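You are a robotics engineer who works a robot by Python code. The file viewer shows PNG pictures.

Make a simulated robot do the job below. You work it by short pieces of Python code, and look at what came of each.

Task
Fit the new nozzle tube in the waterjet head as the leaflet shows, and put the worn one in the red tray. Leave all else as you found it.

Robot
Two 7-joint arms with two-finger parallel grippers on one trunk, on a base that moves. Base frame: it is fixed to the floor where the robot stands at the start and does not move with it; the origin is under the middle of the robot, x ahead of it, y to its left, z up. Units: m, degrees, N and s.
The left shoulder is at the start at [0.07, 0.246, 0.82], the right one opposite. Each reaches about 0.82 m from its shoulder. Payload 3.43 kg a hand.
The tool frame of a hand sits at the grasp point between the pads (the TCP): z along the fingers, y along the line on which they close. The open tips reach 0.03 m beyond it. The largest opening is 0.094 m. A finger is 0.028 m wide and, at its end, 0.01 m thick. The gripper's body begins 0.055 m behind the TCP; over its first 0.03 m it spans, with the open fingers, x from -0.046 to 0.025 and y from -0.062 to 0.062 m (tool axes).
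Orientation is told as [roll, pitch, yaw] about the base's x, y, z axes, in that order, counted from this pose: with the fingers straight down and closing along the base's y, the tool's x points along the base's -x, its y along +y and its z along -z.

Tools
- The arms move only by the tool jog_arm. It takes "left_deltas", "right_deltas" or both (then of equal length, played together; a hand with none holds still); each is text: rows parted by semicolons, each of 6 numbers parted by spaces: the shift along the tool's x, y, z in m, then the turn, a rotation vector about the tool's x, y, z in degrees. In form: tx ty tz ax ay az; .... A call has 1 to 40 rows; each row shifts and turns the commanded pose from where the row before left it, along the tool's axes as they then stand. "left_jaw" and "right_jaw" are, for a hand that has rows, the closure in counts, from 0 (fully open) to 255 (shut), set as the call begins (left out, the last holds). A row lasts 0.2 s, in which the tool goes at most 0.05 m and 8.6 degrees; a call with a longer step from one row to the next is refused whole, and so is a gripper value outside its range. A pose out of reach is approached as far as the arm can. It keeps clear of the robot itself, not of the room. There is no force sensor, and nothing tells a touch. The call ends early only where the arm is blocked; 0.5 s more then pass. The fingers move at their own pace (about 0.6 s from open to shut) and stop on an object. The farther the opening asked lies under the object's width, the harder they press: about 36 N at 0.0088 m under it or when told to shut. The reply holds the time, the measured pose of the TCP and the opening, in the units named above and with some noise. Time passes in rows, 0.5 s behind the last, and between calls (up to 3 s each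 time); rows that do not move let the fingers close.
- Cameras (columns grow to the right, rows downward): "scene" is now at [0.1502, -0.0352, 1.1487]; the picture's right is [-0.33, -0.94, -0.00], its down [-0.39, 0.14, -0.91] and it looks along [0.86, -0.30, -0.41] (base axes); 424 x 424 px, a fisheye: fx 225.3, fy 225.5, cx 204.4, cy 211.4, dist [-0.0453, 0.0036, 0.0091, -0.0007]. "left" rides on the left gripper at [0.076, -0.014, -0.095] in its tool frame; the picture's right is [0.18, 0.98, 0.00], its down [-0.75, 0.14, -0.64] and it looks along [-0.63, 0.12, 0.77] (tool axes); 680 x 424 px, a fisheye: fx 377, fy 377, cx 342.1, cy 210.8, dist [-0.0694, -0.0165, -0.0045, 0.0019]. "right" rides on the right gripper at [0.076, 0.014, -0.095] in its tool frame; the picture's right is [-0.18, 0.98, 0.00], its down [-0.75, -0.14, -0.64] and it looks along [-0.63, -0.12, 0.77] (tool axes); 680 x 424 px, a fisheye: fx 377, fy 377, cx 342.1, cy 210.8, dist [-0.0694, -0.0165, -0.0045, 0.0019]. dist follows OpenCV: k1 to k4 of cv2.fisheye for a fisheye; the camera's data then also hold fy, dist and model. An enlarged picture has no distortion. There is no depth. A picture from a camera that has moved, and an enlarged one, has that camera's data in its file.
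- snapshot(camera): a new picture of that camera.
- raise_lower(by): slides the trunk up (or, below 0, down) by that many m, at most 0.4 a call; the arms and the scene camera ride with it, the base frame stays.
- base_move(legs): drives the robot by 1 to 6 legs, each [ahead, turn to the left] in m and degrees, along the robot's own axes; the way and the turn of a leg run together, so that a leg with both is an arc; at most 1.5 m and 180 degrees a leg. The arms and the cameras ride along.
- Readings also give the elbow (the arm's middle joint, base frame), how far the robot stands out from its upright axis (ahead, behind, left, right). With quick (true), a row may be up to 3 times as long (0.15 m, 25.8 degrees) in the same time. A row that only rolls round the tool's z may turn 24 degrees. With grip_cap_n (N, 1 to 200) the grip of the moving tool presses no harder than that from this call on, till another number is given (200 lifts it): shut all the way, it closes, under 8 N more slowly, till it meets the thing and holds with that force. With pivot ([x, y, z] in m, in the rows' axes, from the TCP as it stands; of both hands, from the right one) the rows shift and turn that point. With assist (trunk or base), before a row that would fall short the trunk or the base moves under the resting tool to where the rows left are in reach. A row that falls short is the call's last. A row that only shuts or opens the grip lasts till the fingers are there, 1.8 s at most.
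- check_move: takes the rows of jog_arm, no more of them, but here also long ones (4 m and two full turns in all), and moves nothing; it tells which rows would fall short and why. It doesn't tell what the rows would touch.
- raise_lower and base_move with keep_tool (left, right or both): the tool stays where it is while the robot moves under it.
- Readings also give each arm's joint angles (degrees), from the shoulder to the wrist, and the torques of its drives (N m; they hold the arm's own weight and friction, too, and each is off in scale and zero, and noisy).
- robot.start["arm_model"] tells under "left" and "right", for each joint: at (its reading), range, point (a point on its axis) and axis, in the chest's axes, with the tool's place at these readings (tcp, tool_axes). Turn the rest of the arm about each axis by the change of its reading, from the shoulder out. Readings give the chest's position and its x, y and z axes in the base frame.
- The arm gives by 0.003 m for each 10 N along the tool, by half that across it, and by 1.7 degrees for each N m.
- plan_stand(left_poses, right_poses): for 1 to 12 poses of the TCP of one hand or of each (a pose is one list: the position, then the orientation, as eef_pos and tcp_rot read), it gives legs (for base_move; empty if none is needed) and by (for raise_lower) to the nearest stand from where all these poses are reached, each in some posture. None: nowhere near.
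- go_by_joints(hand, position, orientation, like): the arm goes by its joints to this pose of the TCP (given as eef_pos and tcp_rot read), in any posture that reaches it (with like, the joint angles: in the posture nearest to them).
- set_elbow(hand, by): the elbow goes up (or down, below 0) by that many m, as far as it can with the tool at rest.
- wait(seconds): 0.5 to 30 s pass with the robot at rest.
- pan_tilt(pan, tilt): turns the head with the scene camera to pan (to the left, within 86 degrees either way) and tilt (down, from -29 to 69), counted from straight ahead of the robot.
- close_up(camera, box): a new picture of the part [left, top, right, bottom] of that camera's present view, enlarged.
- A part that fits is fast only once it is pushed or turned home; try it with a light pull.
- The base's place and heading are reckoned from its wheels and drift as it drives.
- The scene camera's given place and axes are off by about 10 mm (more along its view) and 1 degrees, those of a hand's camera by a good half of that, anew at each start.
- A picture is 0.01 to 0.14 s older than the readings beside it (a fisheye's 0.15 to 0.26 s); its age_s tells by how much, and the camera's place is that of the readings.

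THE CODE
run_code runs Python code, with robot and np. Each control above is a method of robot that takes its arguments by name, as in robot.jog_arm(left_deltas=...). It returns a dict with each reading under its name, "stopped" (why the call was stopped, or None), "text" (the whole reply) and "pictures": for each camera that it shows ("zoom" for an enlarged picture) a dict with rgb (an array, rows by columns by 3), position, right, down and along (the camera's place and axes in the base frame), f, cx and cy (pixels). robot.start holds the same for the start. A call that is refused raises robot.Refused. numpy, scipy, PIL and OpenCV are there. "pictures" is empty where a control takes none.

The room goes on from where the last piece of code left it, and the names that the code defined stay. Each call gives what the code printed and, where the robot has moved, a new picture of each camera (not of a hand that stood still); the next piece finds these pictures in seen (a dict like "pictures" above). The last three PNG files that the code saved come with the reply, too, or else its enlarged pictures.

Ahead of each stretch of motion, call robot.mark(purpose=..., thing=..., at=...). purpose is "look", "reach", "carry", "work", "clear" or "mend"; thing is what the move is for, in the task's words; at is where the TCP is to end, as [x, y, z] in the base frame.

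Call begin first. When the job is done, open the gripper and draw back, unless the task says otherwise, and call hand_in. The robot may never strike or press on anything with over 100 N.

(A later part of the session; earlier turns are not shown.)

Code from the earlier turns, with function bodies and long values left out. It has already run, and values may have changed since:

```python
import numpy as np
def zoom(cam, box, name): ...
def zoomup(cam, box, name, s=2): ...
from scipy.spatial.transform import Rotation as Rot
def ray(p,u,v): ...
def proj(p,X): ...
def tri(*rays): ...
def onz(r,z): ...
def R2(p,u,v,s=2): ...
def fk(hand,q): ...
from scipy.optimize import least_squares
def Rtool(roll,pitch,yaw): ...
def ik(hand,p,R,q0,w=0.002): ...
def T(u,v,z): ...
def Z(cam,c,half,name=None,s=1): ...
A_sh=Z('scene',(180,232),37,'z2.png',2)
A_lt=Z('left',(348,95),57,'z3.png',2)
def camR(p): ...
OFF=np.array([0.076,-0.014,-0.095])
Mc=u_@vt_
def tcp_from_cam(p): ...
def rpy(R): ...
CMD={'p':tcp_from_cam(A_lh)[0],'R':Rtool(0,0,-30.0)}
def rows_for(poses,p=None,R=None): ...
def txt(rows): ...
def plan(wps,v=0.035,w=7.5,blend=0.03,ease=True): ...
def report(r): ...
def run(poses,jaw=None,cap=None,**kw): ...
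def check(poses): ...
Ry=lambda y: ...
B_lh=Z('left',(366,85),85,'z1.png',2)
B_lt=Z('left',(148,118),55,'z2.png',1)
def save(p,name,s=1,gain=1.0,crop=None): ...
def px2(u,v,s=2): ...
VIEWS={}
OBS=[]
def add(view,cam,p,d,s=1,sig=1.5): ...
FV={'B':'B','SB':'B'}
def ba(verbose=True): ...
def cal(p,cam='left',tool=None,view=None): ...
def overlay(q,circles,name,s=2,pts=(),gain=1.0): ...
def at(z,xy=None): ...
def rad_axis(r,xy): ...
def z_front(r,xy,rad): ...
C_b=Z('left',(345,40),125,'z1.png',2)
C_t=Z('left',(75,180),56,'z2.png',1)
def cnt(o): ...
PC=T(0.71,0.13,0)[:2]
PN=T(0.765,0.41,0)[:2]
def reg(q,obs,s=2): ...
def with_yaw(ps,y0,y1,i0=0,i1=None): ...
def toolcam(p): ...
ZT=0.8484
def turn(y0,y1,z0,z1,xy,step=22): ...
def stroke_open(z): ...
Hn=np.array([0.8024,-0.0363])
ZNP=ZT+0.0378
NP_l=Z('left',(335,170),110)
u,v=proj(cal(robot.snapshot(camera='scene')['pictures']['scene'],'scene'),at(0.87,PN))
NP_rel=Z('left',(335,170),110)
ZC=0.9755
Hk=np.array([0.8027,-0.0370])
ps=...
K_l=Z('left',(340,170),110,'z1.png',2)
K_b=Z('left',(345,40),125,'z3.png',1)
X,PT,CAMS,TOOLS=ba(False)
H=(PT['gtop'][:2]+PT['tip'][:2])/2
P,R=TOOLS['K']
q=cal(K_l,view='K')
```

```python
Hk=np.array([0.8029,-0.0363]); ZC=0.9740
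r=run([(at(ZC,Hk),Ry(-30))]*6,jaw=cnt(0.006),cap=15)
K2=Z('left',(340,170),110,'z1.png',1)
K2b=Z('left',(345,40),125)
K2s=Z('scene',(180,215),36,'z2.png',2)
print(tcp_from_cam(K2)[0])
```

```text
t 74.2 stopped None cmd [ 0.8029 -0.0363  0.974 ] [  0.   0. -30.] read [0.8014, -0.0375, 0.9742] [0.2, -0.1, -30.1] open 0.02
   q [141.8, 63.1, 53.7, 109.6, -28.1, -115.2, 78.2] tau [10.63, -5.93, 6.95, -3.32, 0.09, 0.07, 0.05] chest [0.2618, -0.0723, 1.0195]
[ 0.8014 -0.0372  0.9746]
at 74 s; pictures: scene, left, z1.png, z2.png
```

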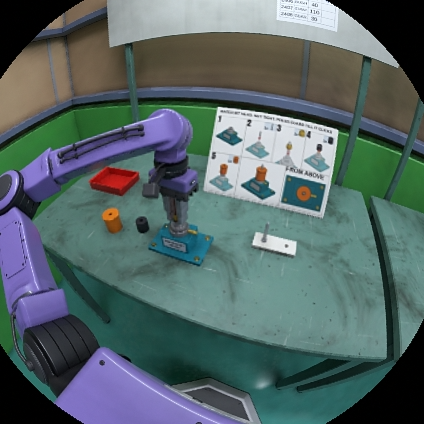

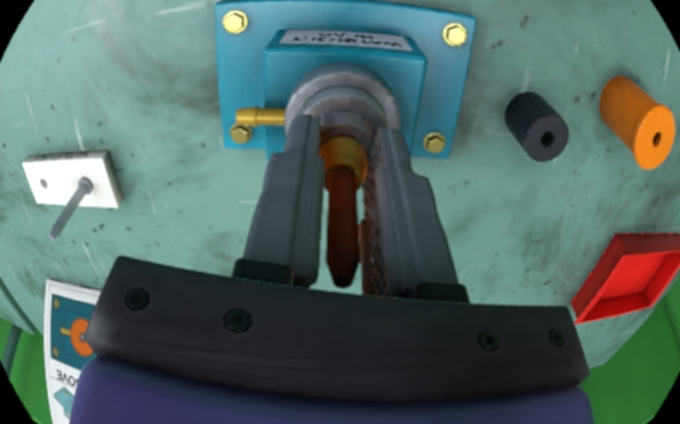

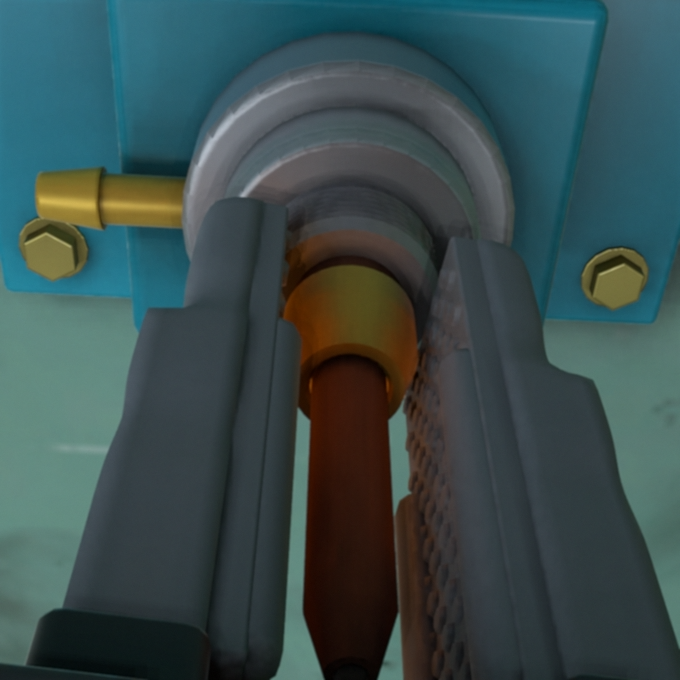

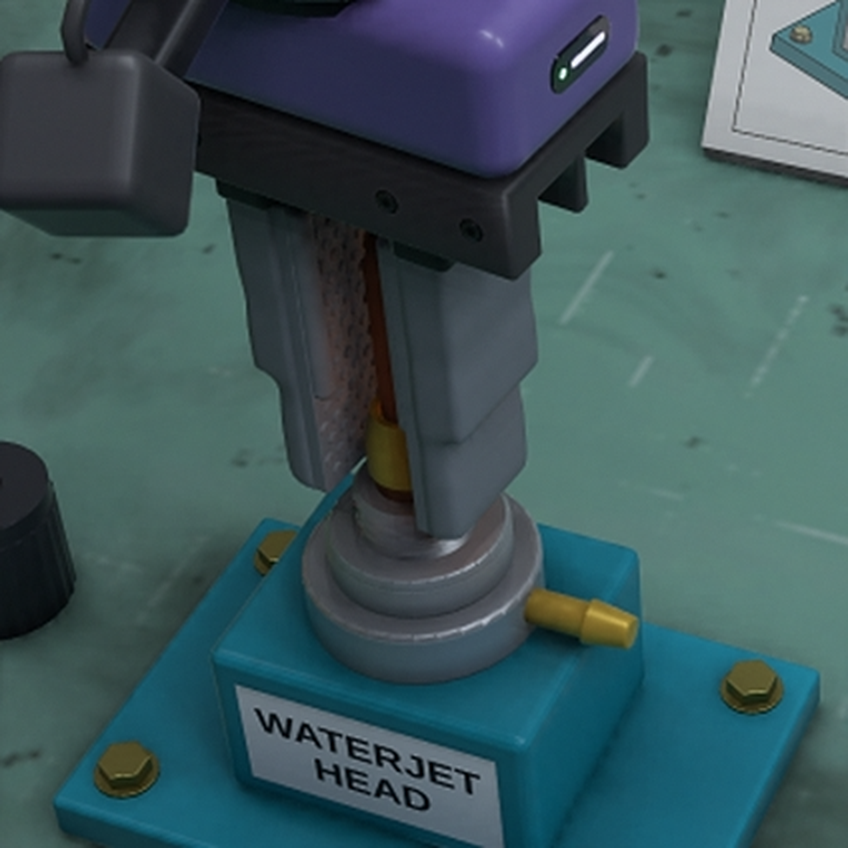

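```python
K3=Z('left',(340,170),110); K3b=Z('left',(345,40),125,'z3.png')
ZCP=ZT+0.031
robot.mark(purpose="carry",thing="collet",at=list(at(ZCP,PC)))
r=run([(at(ZC+d,Hk),Ry(-30)) for d in (0.002,0.007,0.015,0.025)])
K4=Z('left',(340,170),110,'z1.png',1)
K4s=Z('scene',(180,215),36,'z2.png',2)
```

```text
t 75.6 stopped None cmd [ 0.8029 -0.0363  0.999 ] [  0.   0. -30.] read [0.8027, -0.0358, 0.9984] [0.2, -0.1, -30.1] open 0.0172
   q [144.8, 61.2, 53.4, 107.1, -23.7, -118.3, 78.9] tau [11.29, -6.08, 6.71, -3.99, 0.16, -0.03, 0.09] chest [0.2617, -0.0724, 1.0195]
at 76 s; pictures: scene, left, z3.png, z1.png, z2.png
```

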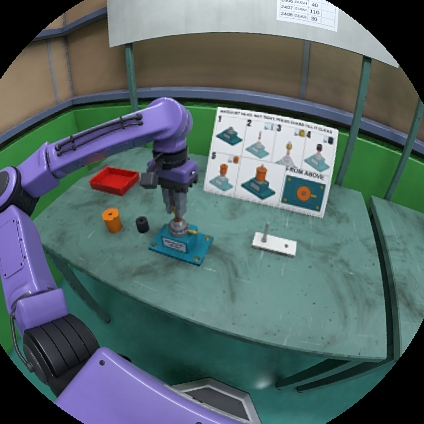

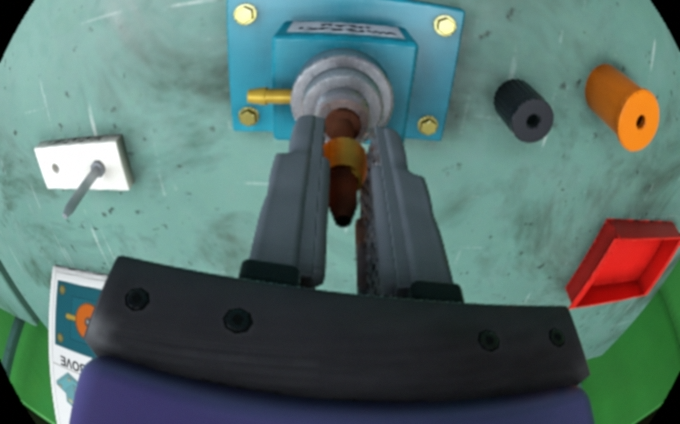

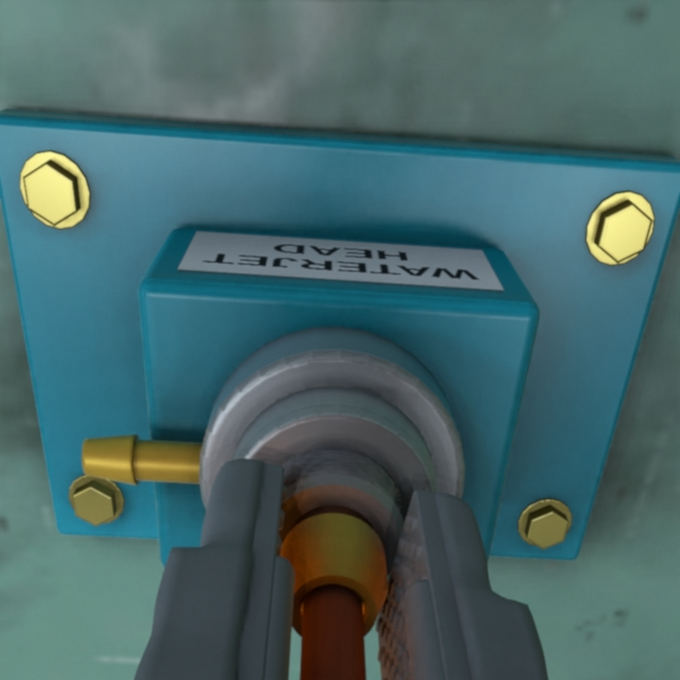

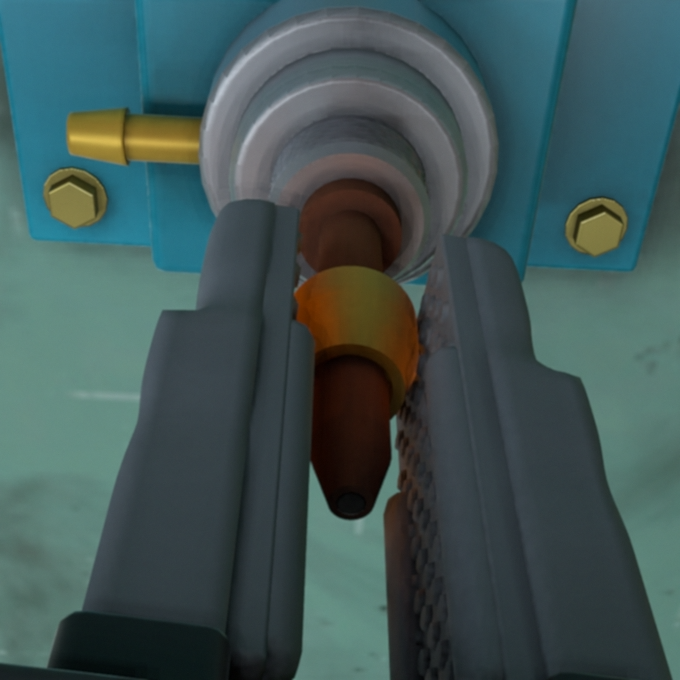

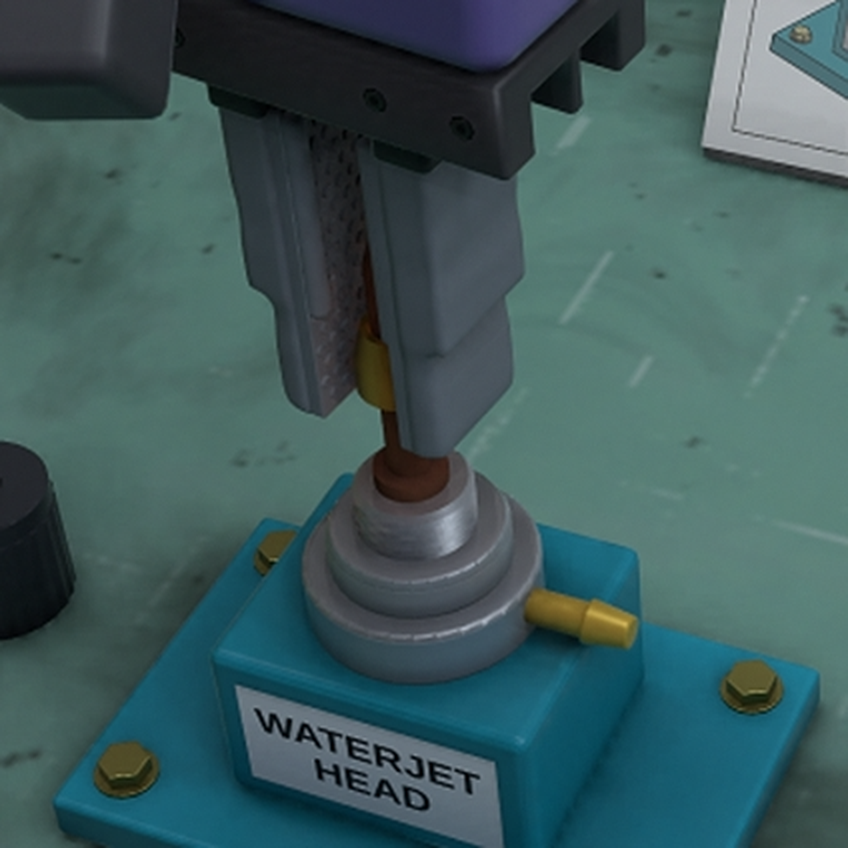

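```python
def loc(obs,free_rot=True):
    """obs: list of (picture, {name:(u,v)}, scale) from one hand pose -> true tool pose in the map"""
    P0,Rr=tcp_from_cam(obs[0][0]); Cm=Mc@Rot.from_rotvec(X[3:6]).as_matrix(); L=[]
    for p,d,s in obs:
        for k,uv in d.items():
            L.append((PT[k] if isinstance(k,str) else np.array(k),camR(p).T@ray(p,*px2(*uv,s))[1]))
    def res(x):
        R=Rot.from_rotvec(x[3:]).as_matrix()@Rr; o=P0+x[:3]+R@(OFF+X[:3]); C=R@Cm
        out=[(C.T@(Q-o)/np.linalg.norm(Q-o)-d)/0.001 for Q,d in L]
        return np.concatenate(out+[x[:3]/0.002,x[3:]/0.001])
    s=least_squares(res,np.zeros(6),x_scale=0.001); R=Rot.from_rotvec(s.x[3:]).as_matrix()@Rr
    print('loc',P0+s.x[:3],rpy(R).round(2),'shift',(s.x[:3]*1000).round(1),'cost',round(s.cost,1)); return P0+s.x[:3],R
TK3=loc([(K3b,{'lBR':(196,232),'lBL':(481,250),'lTR':(178,270),'lTL':(503,290),'bFR':(51,194),'bFL':(624,233),'bBR':(93,503),'bBL':(548,528)},1)])
print('axis in tool at grasp',TK3[1].T@(at(0.944)-TK3[0]))
TK4=loc([(K4,{'bBR':(72,201),'bBL':(599,234),'tip':(350,503)},1)])
print('axis in tool',TK4[1].T@(at(TK4[0][2]-0.03)-TK4[0]))
overlay(toolcam(K4),[([-0.0010,0.0005,0.0310],0.0091),([-0.0010,0.0005,0.0153],0.007)],'z1.png',2,gain=1.5)
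```

```text
loc [ 0.8019 -0.0365  0.9725] [  0.11  -0.17 -30.14] shift [ 0.4  0.6 -2.2] cost 6.0
axis in tool at grasp [-0.0008 -0.0002  0.0285]
loc [ 0.8025 -0.0369  0.9953] [  0.08  -0.12 -29.98] shift [ 0.2  0.3 -4.4] cost 7.0
axis in tool [-0.0001 -0.0001  0.03  ]
at 76 s; pictures: z1.png
```

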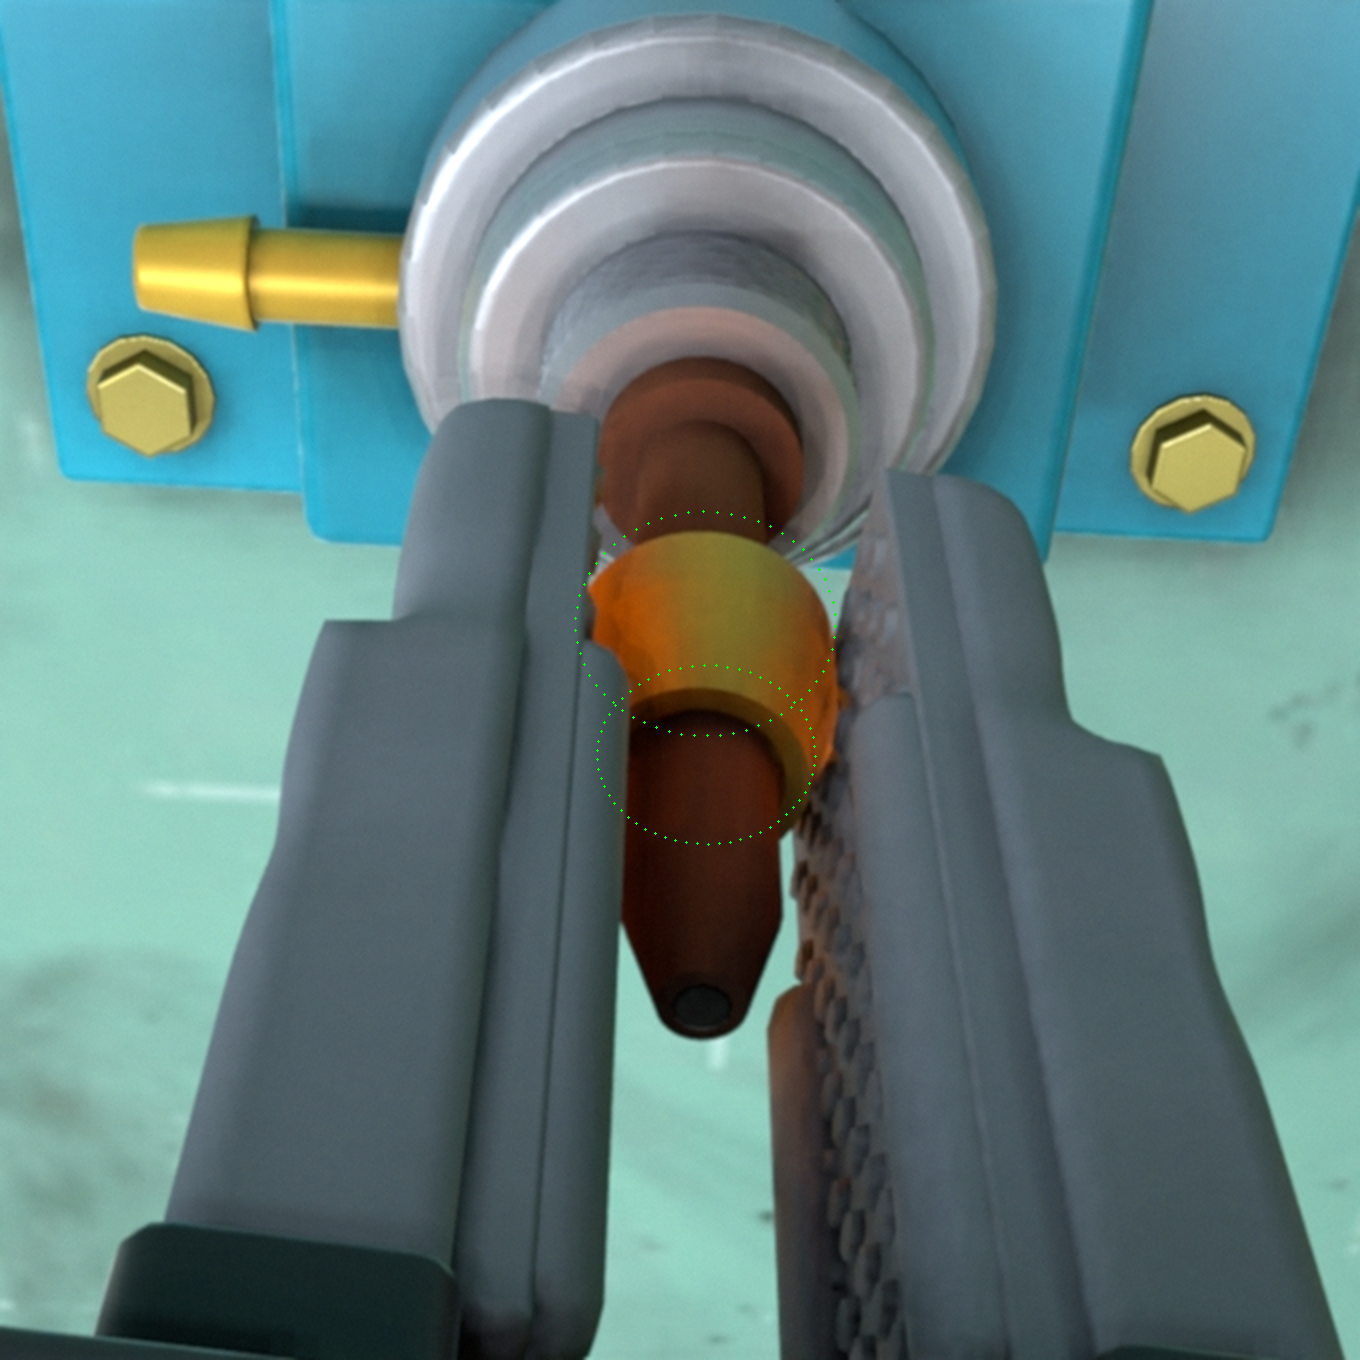

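```python
add('K3','left',K3b,{'lBR':(196,232),'lBL':(481,250),'lTR':(178,270),'lTL':(503,290),'bFR':(51,194),'bFL':(624,233),'bBR':(93,503),'bBL':(548,528)},1,1)
add('A','left',A_lt,{'sp1':(510,358),'sp2':(1099,457)},2,2)
add('B','left',B_lt,{'sp1':(281,216),'sp2':(566,259)},1,2)
add('C','left',C_t,{'sp1':(272,195),'sp2':(566,234)},1,2)
import inspect
SIGV={'B':np.array([0.0015,0.002,0.002]),'C':np.array([0.0006,0.0006,0.003]),'F':np.array([0.0006,0.0006,0.003]),'K':np.array([0.0006,0.0006,0.004])}
def ba(verbose=True):
    names=sorted({k for _,k,_,_ in OBS if not k.startswith('F')}); vs=list(VIEWS)
    x0=[np.zeros(12),np.zeros(3),np.zeros(6*len(vs))]
    for k in names:
        rs=[(np.array(VIEWS[v][1]['position']),camR(VIEWS[v][1])@d) for v,kk,d,_ in OBS if kk==k]
        x0.append(PT[k] if k in PT else (tri(*rs)[0] if len(rs)>1 else onz(rs[0],0.86)))
    x0=np.concatenate(x0); n0=15+6*len(vs)
    def unpack(x):
        pts={k:x[n0+3*i:n0+3*i+3] for i,k in enumerate(names)}; cams={}; tools={}
        for i,v in enumerate(vs):
            cam,p=VIEWS[v]; e=x[15+6*i:21+6*i]; dR=Rot.from_rotvec(e[3:]).as_matrix()
            if cam=='left':
                P,R=tcp_from_cam(p); P=P+e[:3]; R=dR@R; tools[v]=(P,R)
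                cams[v]=(P+R@(OFF+x[:3]),R@Mc@Rot.from_rotvec(x[3:6]).as_matrix())
            else:
                C=camR(p); cams[v]=(np.array(p['position'])+e[:3]+C@x[6:9],dR@C@Rot.from_rotvec(x[9:12]).as_matrix())
        return pts,cams,tools
    def res(x,det=False):
        pts,cams,tools=unpack(x); out=[]; dd=[]
        for v,k,d,s in OBS:
            if k.startswith('F'):
                P,R=tools[FV[v]]; sx=1 if k[1]=='+' else -1; sy=1 if k[2]=='+' else -1
                Q=P+R@np.array([sx*(0.014+x[12]),sy*(0.0473+x[13]),0.03+x[14]])
            else: Q=pts[k]
            o,C=cams[v]; w=C.T@(Q-o); L=np.linalg.norm(w); e=(w/L-d); out.append(e/s); dd.append((v,k,float(round(np.linalg.norm(e)*L*1000,2))))
        if det: return dd
        out+= [x[:3]/0.005,x[3:6]/0.012,x[6:9]/0.012,x[9:12]/0.02,x[12:15]/np.array([0.001,0.0006,0.0006])]
        for i,v in enumerate(vs):
            e=x[15+6*i:21+6*i]; f=1 if VIEWS[v][0]=='left' else 0.7
            out+= [e[:3]/SIGV.get(v,0.0006*f),e[3:]/0.0015/f]
        for grp in (['bFR','bFL','bBR','bBL'],['hFR','hFL','hBL','hBR','hole'],['tFR','tFL','tBL','tBR'],['sp1','sp2'],['lBR','lBL'],['lTR','lTL']):
            z=np.array([pts[k][2] for k in grp]); out.append((z-z.mean())/0.0002)
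        out.append((pts['tip'][:2]-pts['gtop'][:2])/0.0003)
        out.append((np.mean([pts[k][:2] for k in ('bFR','bFL','bBR','bBL')],axis=0)-pts['gtop'][:2])/0.0003)
        return np.concatenate(out)
    s=least_squares(res,x0,x_scale=0.001); x=s.x
    sd=np.sqrt(np.diag(np.linalg.inv(s.jac.T@s.jac))); pts,cams,tools=unpack(x)
    if verbose:
        print('cost',s.cost,'hand mm',x[:3]*1000,'sd',sd[:3]*1000,'deg',np.degrees(x[3:6]));print('scene',x[6:9]*1000,np.degrees(x[9:12]),'fing',x[12:15]*1000)
        for i,v in enumerate(vs): print(v,(x[15+6*i:18+6*i]*1000).round(2),np.degrees(x[18+6*i:21+6*i]).round(2))
        for i,k in enumerate(names): print(k,pts[k],(sd[n0+3*i:n0+3*i+3]*1000).round(1))
        print([d for d in res(x,True) if d[2]>0.4])
    return x,pts,cams,tools
X,PT,CAMS,TOOLS=ba()
print(TOOLS['K3'][0],TOOLS['K'][0])
```

```text
cost 20.4656570295202 hand mm [-1.3622 -0.8084  0.9437] sd [0.603  0.3335 0.8826] deg [-0.3585  0.2101 -0.1377]
scene [-3.7036  9.5065 13.2161] [-0.493  -1.0027  0.1285] fing [-0.3009  0.3593 -0.0515]
A [ 0.16 -0.1   0.07] [ 0.02  0.01 -0.06]
S [ 0.05 -0.3   0.01] [-0.02 -0.01 -0.04]
B [-0.09 -0.67 -1.23] [-0.02 -0.01 -0.02]
SB [-0.04  0.3  -0.03] [0.02 0.01 0.04]
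C [-0.3  -0.51  1.31] [-0.02  0.02  0.04]
F [0.03 0.2  2.25] [-0.01  0.02  0.02]
K [-0.09  0.23  3.9 ] [ 0.02 -0.01  0.  ]
K3 [ 0.2   0.24 -0.15] [ 0.   -0.01  0.01]
bBL [0.8608 0.0055 0.8658] [0.6 0.5 1.2]
bBR [ 0.8124 -0.1091  0.8658] [0.5 0.4 1.2]
bFL [0.7926 0.0339 0.8658] [0.5 0.5 1.2]
bFR [ 0.7446 -0.0803  0.8658] [0.4 0.4 1.2]
gtop [ 0.8025 -0.0375  0.9757] [0.4 0.3 1. ]
hBL [ 0.8295 -0.2436  0.8632] [0.8 0.6 1.4]
hBR [ 0.7835 -0.3537  0.8632] [1.  0.8 1.4]
hFL [ 0.7839 -0.2246  0.8632] [0.7 0.6 1.4]
hFR [ 0.7381 -0.3347  0.8632] [0.9 0.8 1.4]
hole [ 0.7714 -0.3189  0.8632] [0.9 0.8 1.4]
lBL [0.7848 0.0037 0.8688] [0.5 0.4 1.3]
lBR [ 0.7609 -0.0537  0.8688] [0.5 0.4 1.3]
lTL [0.7851 0.0035 0.8974] [0.5 0.4 1.3]
lTR [ 0.7612 -0.0539  0.8974] [0.4 0.4 1.3]
ntip [ 0.796  -0.2597  0.9285] [0.7 0.6 1.3]
sp1 [ 0.7401 -0.2913  0.8497] [0.9 0.8 1.5]
sp2 [ 0.774  -0.2281  0.8496] [0.8 0.7 1.5]
tBL [1.2096 0.3122 0.8827] [3.6 2.9 2.2]
tBR [1.1387 0.14   0.8827] [3.1 1.7 2.2]
tFL [1.0982 0.3563 0.8827] [3.  2.9 2.2]
tFR [1.0274 0.1844 0.8827] [2.4 1.8 2.2]
tFRb [1.0318 0.1922 0.8494] [3.2 2.3 3. ]
tip [ 0.8025 -0.0376  1.0061] [0.4 0.3 1. ]
[('A', 'tip', 0.42), ('A', 'gtop', 0.43), ('A', 'bFL', 0.69), ('A', 'bBR', 0.64), ('A', 'tFRb', 0.73), ('S', 'bBR', 0.5), ('S', 'tFR', 0.53), ('S', 'tFL', 0.64), ('S', 'tBR', 0.52), ('B', 'bBR', 0.48), ('B', 'hFL', 0.55), ('B', 'tFL', 0.46), ('C', 'tBL', 1.02), ('C', 'tBR', 0.42), ('C', 'tFRb', 0.52), ('F', 'bBL', 0.59), ('S', 'lBL', 0.9)]
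[ 0.8016 -0.0369  0.9745] [ 0.8019 -0.0386  0.9795]
at 76 s; pictures: none, as the robot has not moved
```

```python
ZT=0.8497; H=(PT['gtop'][:2]+PT['tip'][:2])/2; ZCP=ZT+0.0303
ps=plan([(at(1.062,Hk),Ry(-30)),(at(1.055,Hk+(PC-Hk)*0.4),Ry(-30)),(at(0.97,PC),Ry(-30)),(at(ZCP+0.005,PC),Ry(-30))],v=0.03,blend=0.018)+[(at(ZCP+0.0015,PC),Ry(-30)),(at(ZCP,PC),Ry(-30)),(at(ZCP,PC),Ry(-30))]
for p,R in ps: print(p,np.linalg.norm(p[:2]-H).round(3))
check(ps)
robot.mark(purpose="carry",thing="collet",at=list(at(ZCP,PC)))
r=run(ps)
CP_l=Z('left',(340,170),110,'z1.png')
def Zs(P,half=36,name=None,s=2):
    u,v=proj(cal(robot.snapshot(camera='scene')['pictures']['scene'],'scene'),P); return Z('scene',(u,v),half,name,s)
CP_s=Zs(at(0.87,PC),36,'z2.png')
Hs=Zs(at(0.95),36,'z3.png')
```

```text
[ 0.8029 -0.0363  1.0136] 0.001
[ 0.8029 -0.0363  1.0427] 0.001
[ 0.7962 -0.0446  1.0599] 0.009
[ 0.7786 -0.0663  1.0577] 0.037
[ 0.7615 -0.0873  1.0503] 0.064
[ 0.7476 -0.1045  1.0321] 0.087
[ 0.734  -0.1213  1.0126] 0.108
[ 0.7204 -0.138   0.993 ] 0.13
[ 0.7078 -0.1534  0.9728] 0.15
[ 0.7044 -0.1578  0.9461] 0.155
[ 0.7044 -0.1578  0.917 ] 0.155
[ 0.7044 -0.1578  0.8952] 0.155
[ 0.7044 -0.1578  0.885 ] 0.155
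[ 0.7044 -0.1578  0.8815] 0.155
[ 0.7044 -0.1578  0.88  ] 0.155
[ 0.7044 -0.1578  0.88  ] 0.155
16 rows: every row is in reach
t 78.8 stopped None cmd [ 0.7044 -0.1578  0.88  ] [  0.   0. -30.] read [0.7041, -0.1581, 0.8802] [0.2, 0.0, -30.1] open 0.0172
   q [129.6, 42.7, 56.4, 118.3, -41.0, -87.7, 89.2] tau [11.48, -0.75, 6.12, -3.13, 0.07, 0.25, 0.06] chest [0.2616, -0.072, 1.0181]
at 79 s; pictures: scene, left, z1.png, z2.png, z3.png
```

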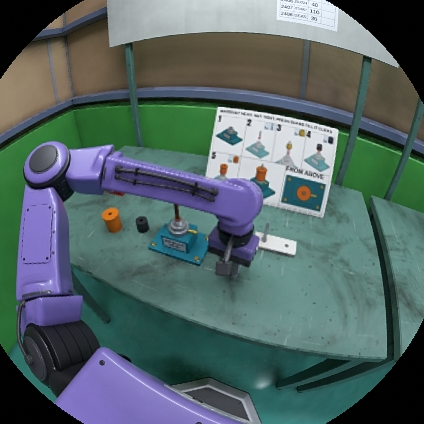

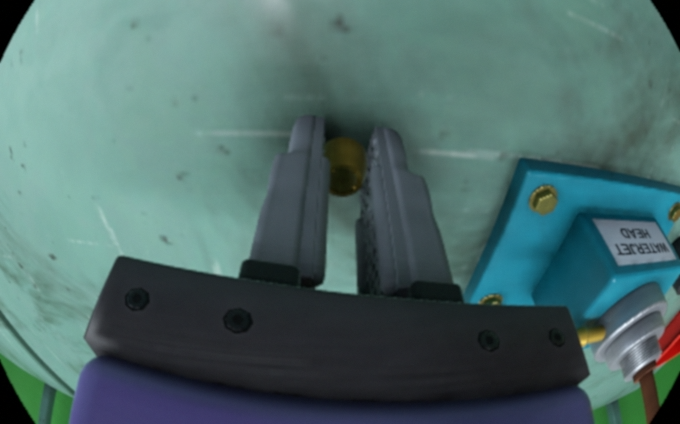

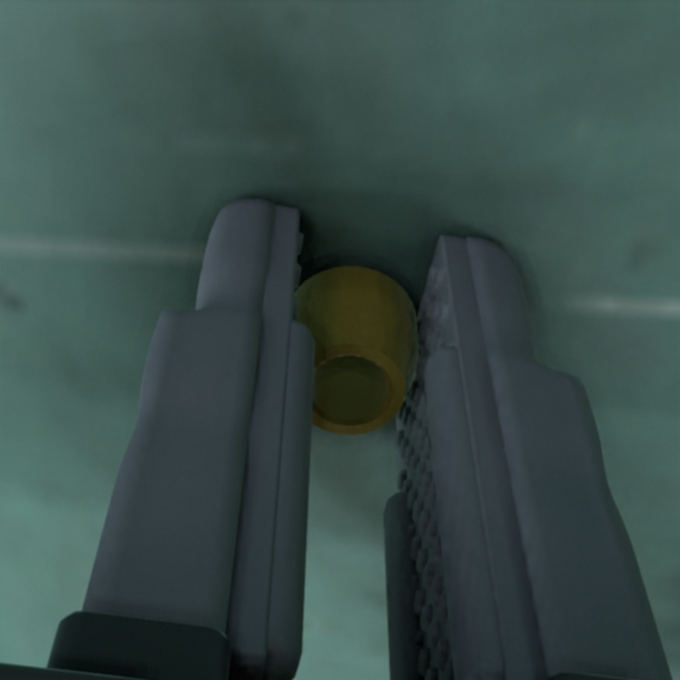

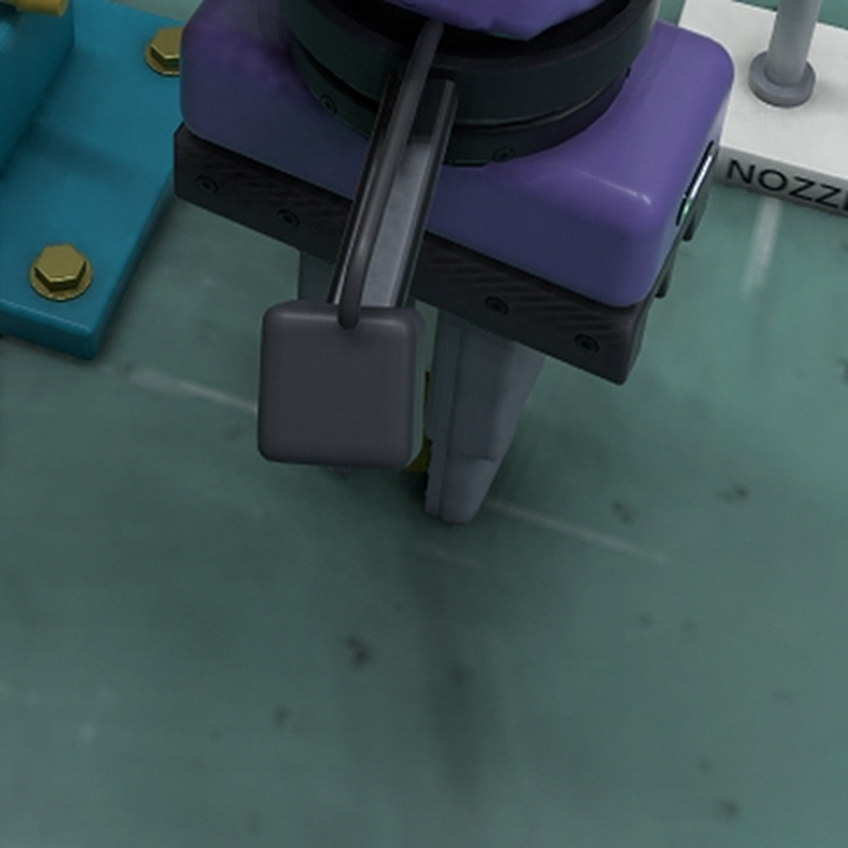

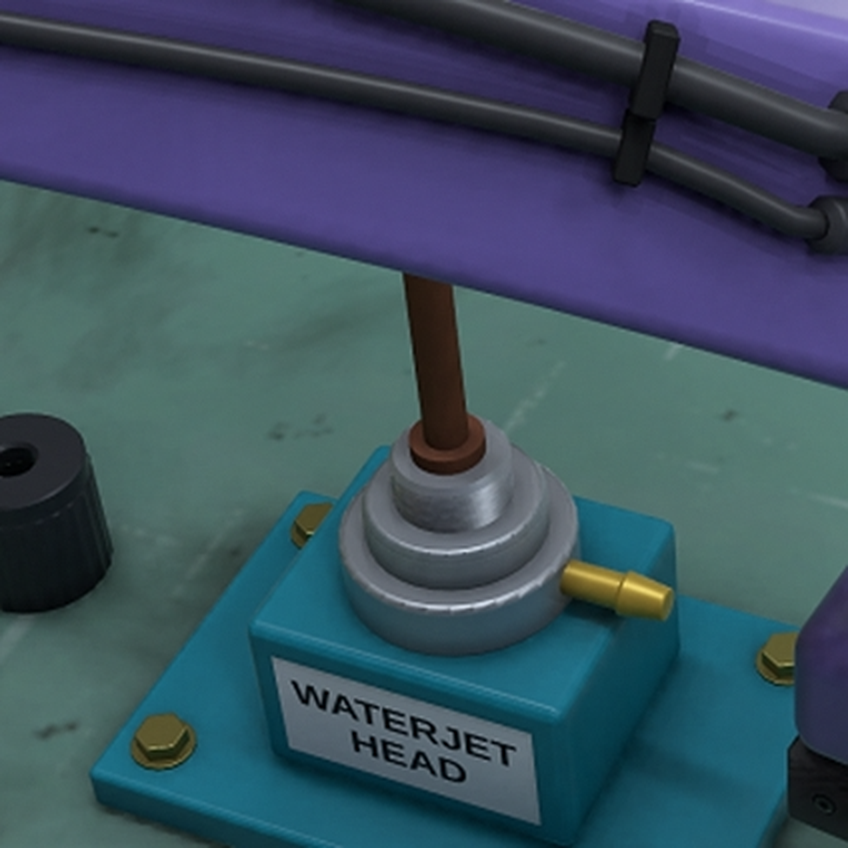

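```python
def hold(n=1): return [(CMD['p'],CMD['R'])]*n
def still(ps,n=1): return ps+[ps[-1]]*n
robot.mark(purpose="clear",thing="collet",at=list(at(0.92,PC)))
r=run(hold(),jaw=cnt(0.036),cap=200)
CP_rel=Z('left',(340,170),110,'z3.png')
ZU=1.002; Hk=np.array([0.8031,-0.0367])
ps=still(plan([(at(0.95,PC),Ry(-30)),(at(1.055,Hk+(PC-Hk)*0.35),Ry(-30)),(at(1.055,Hk),Ry(-30)),(at(ZU,Hk),Ry(-30))],v=0.033,blend=0.02))
for p,R in ps: print(p,np.linalg.norm(p[:2]-H).round(3))
robot.mark(purpose="reach",thing="worn nozzle tube",at=list(at(ZU,Hk)))
r=run(ps)
W_l=Z('left',(345,115),115,'z1.png',2)
W_s=Zs(at(0.97),36,'z2.png')
```

```text
t 79.4 stopped None cmd [ 0.7044 -0.1578  0.88  ] [  0.   0. -30.] read [0.7041, -0.158, 0.8802] [0.1, 0.0, -30.1] open 0.0358
   q [129.6, 42.7, 56.4, 118.3, -41.0, -87.7, 89.2] tau [12.56, -1.56, 6.15, -3.46, 0.16, 0.11, 0.08] chest [0.2615, -0.0719, 1.0181]
[ 0.7044 -0.1578  0.8953] 0.155
[ 0.7044 -0.1578  0.9258] 0.155
[ 0.7082 -0.1531  0.9539] 0.149
[ 0.7206 -0.1379  0.9765] 0.13
[ 0.734  -0.1214  0.9985] 0.108
[ 0.7474 -0.105   1.0204] 0.087
[ 0.7608 -0.0885  1.0423] 0.066
[ 0.7769 -0.0689  1.0546] 0.04
[ 0.7954 -0.0461  1.054 ] 0.011
[ 0.8031 -0.0367  1.0356] 0.001
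[ 0.8031 -0.0367  1.0127] 0.001
[ 0.8031 -0.0367  1.002 ] 0.001
[ 0.8031 -0.0367  1.002 ] 0.001
t 82.3 stopped None cmd [ 0.8031 -0.0367  1.002 ] [  0.   0. -30.] read [0.8035, -0.0369, 1.0017] [0.2, 0.0, -30.1] open 0.0362
   q [145.5, 60.8, 52.9, 106.8, -23.1, -118.4, 78.8] tau [11.04, -5.5, 6.83, -3.41, 0.04, 0.15, 0.09] chest [0.2625, -0.0708, 1.0195]
at 82 s; pictures: scene, left, z3.png, z1.png, z2.png
```

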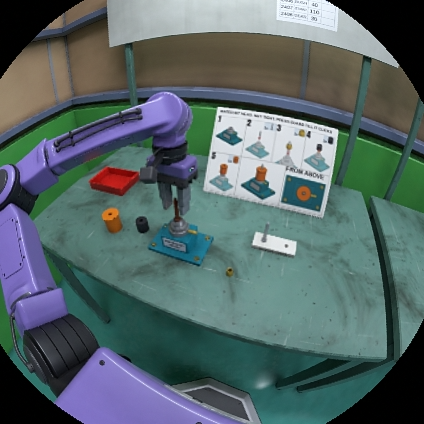

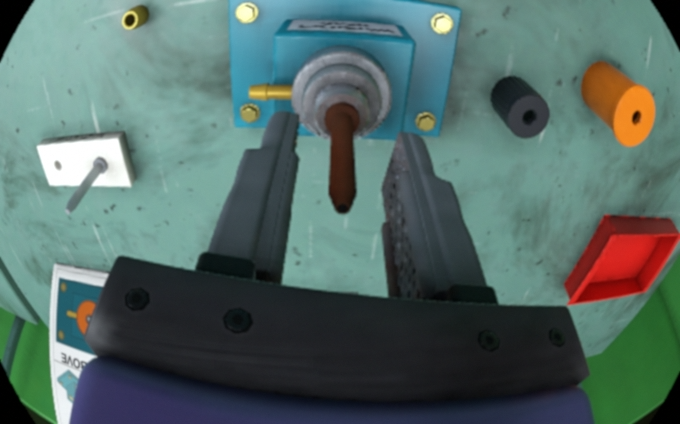

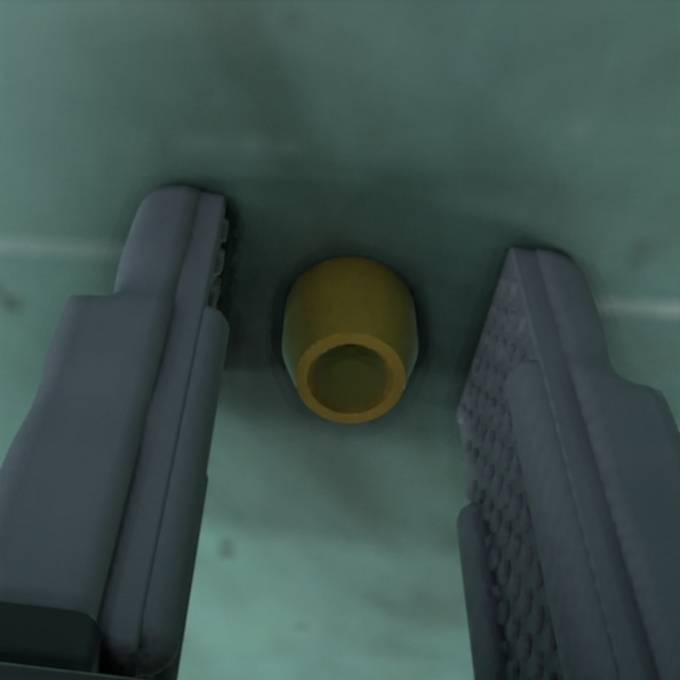

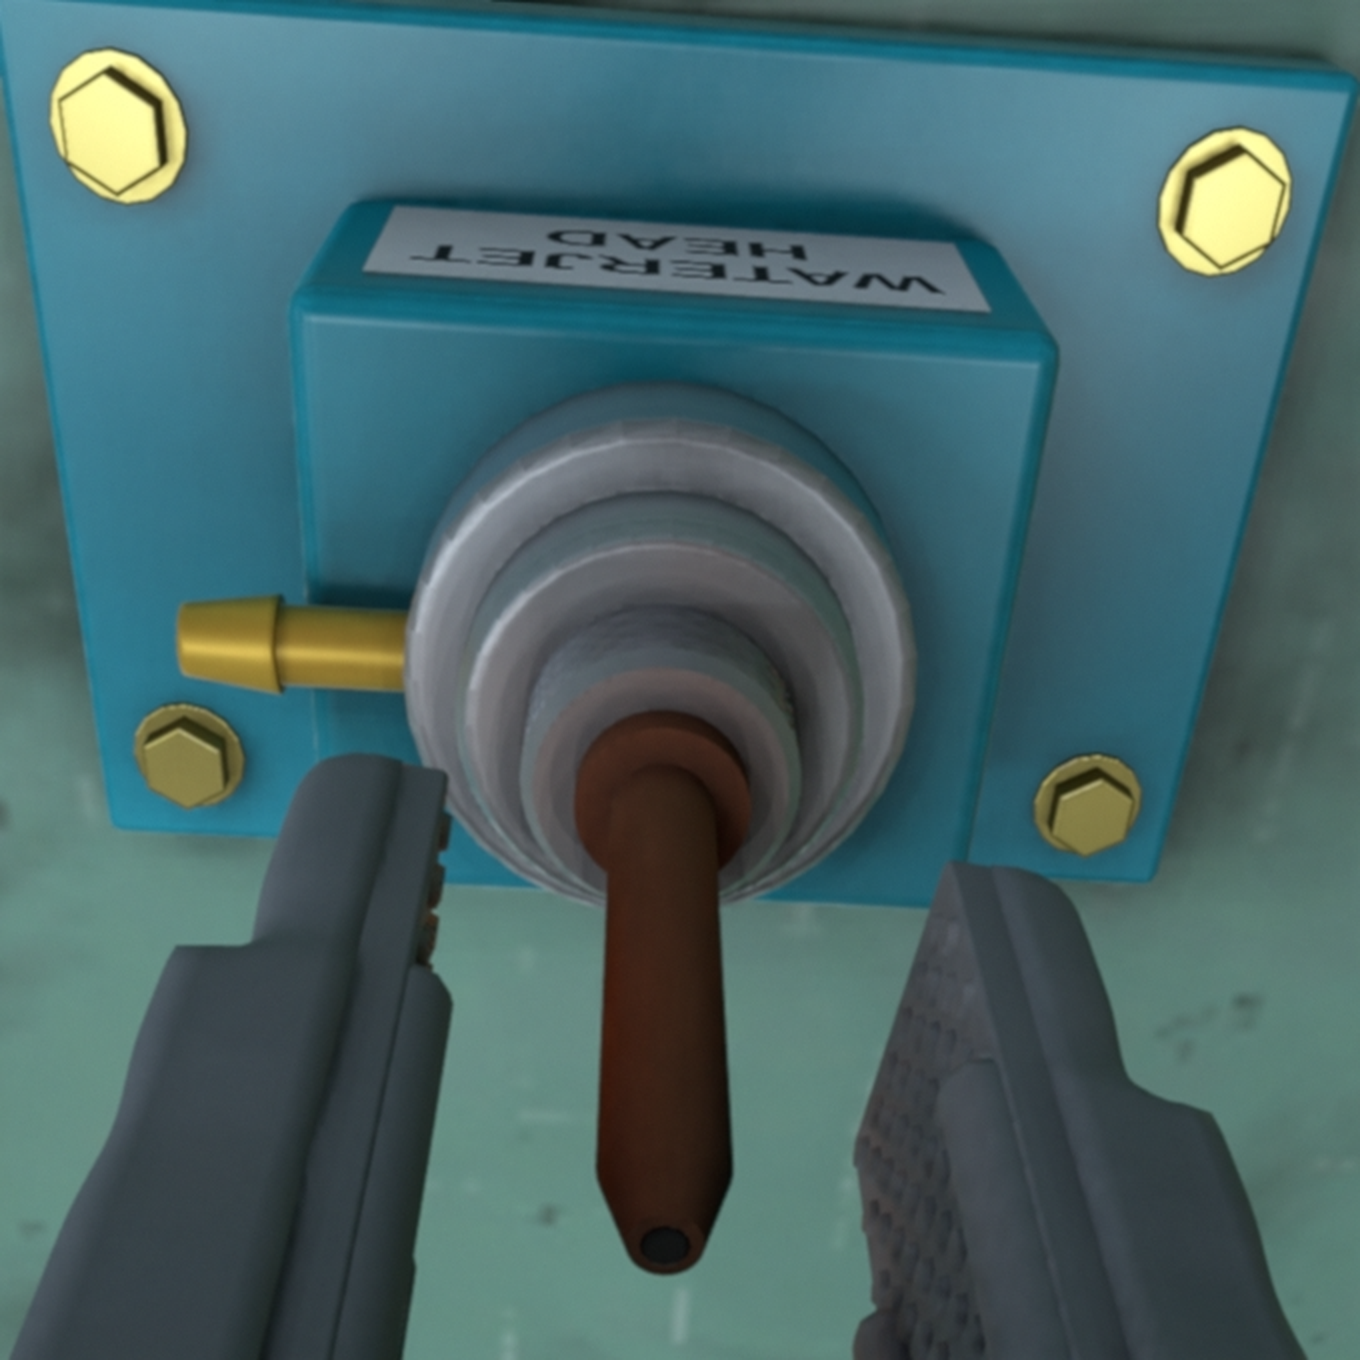

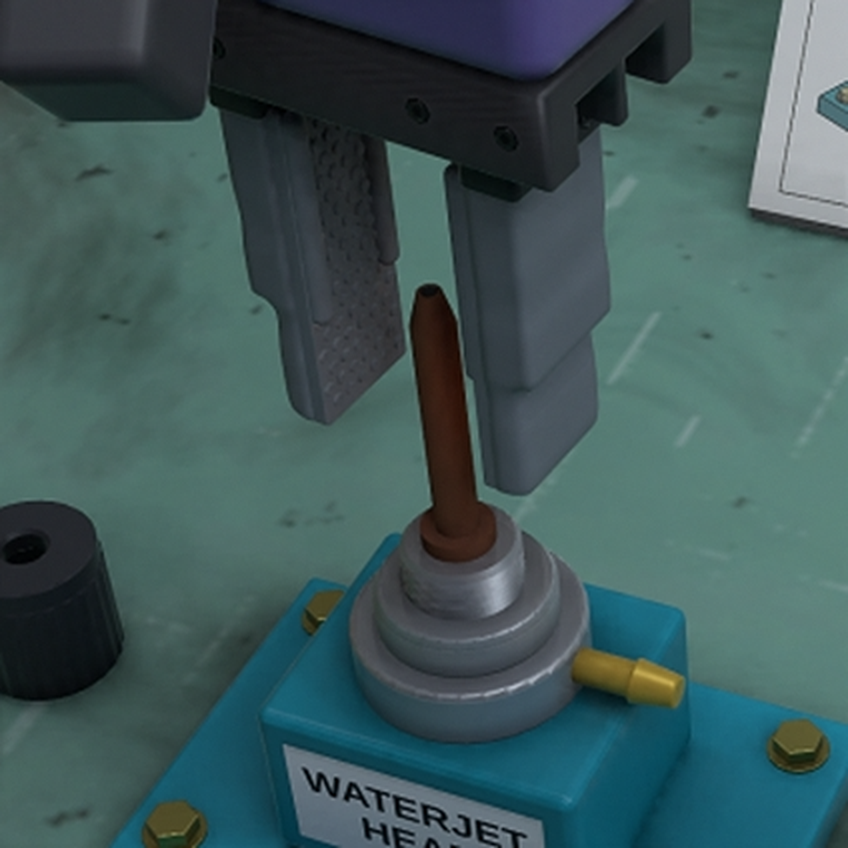

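```python
dW={'lBR':(393,206),'lBL':(953,243),'lTR':(363,271),'lTL':(991,311),'bFR':(110,133),'bFL':(1232,208),'bBR':(184,767),'bBL':(1092,818),'tip':(665,1245)}
TW=loc([(W_l,dW,2)]); print('axis in tool',TW[1].T@(at(0.9415)-TW[0]),TW[1].T@(at(1.006)-TW[0]))
add('W','left',W_l,dW,2); SIGV['W']=np.array([0.0006,0.0006,0.001])
r=run(hold(),jaw=255,cap=20)
r=run(hold(1))
W1=Z('left',(345,115),115,'z3.png',1)
robot.mark(purpose="work",thing="worn nozzle tube",at=list(at(ZU+0.035,Hk)))
r=run(still([(at(ZU+d,Hk),Ry(-30)) for d in (0.003,0.009,0.019,0.03,0.035)]))
W2=Z('left',(345,115),115,'z1.png',2)
W2s=Zs(at(0.97),36,'z2.png')
```

```text
loc [ 0.8024 -0.0371  1.0032] [  0.18  -0.03 -30.09] shift [-0.   0.8  1.7] cost 5.5
axis in tool [-0.0003 -0.0005  0.0617] [-0.0003 -0.0003 -0.0028]
t 83.8 stopped None cmd [ 0.8031 -0.0367  1.002 ] [  0.   0. -30.] read [0.803, -0.0371, 1.0021] [0.2, 0.0, -30.2] open 0.0086
   q [145.6, 60.7, 52.8, 106.8, -23.0, -118.4, 78.8] tau [11.38, -5.17, 6.54, -3.28, 0.08, 0.02, 0.1] chest [0.2624, -0.071, 1.0195]
t 84.1 stopped None cmd [ 0.8031 -0.0367  1.002 ] [  0.   0. -30.] read [0.803, -0.0371, 1.0021] [0.2, -0.1, -30.1] open 0.0085
   q [145.6, 60.8, 52.8, 106.8, -23.0, -118.4, 78.8] tau [10.78, -5.31, 6.58, -3.31, 0.13, 0.04, 0.08] chest [0.2624, -0.0709, 1.0195]
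t 85.5 stopped None cmd [ 0.8031 -0.0367  1.037 ] [  0.   0. -30.] read [0.8021, -0.037, 1.0374] [0.1, -0.1, -30.2] open 0.0085
   q [148.3, 58.2, 53.7, 102.9, -16.8, -123.6, 80.5] tau [11.68, -6.23, 6.51, -3.88, 0.21, -0.01, 0.06] chest [0.2625, -0.0709, 1.0195]
at 85 s; pictures: scene, left, z3.png, z1.png, z2.png
```

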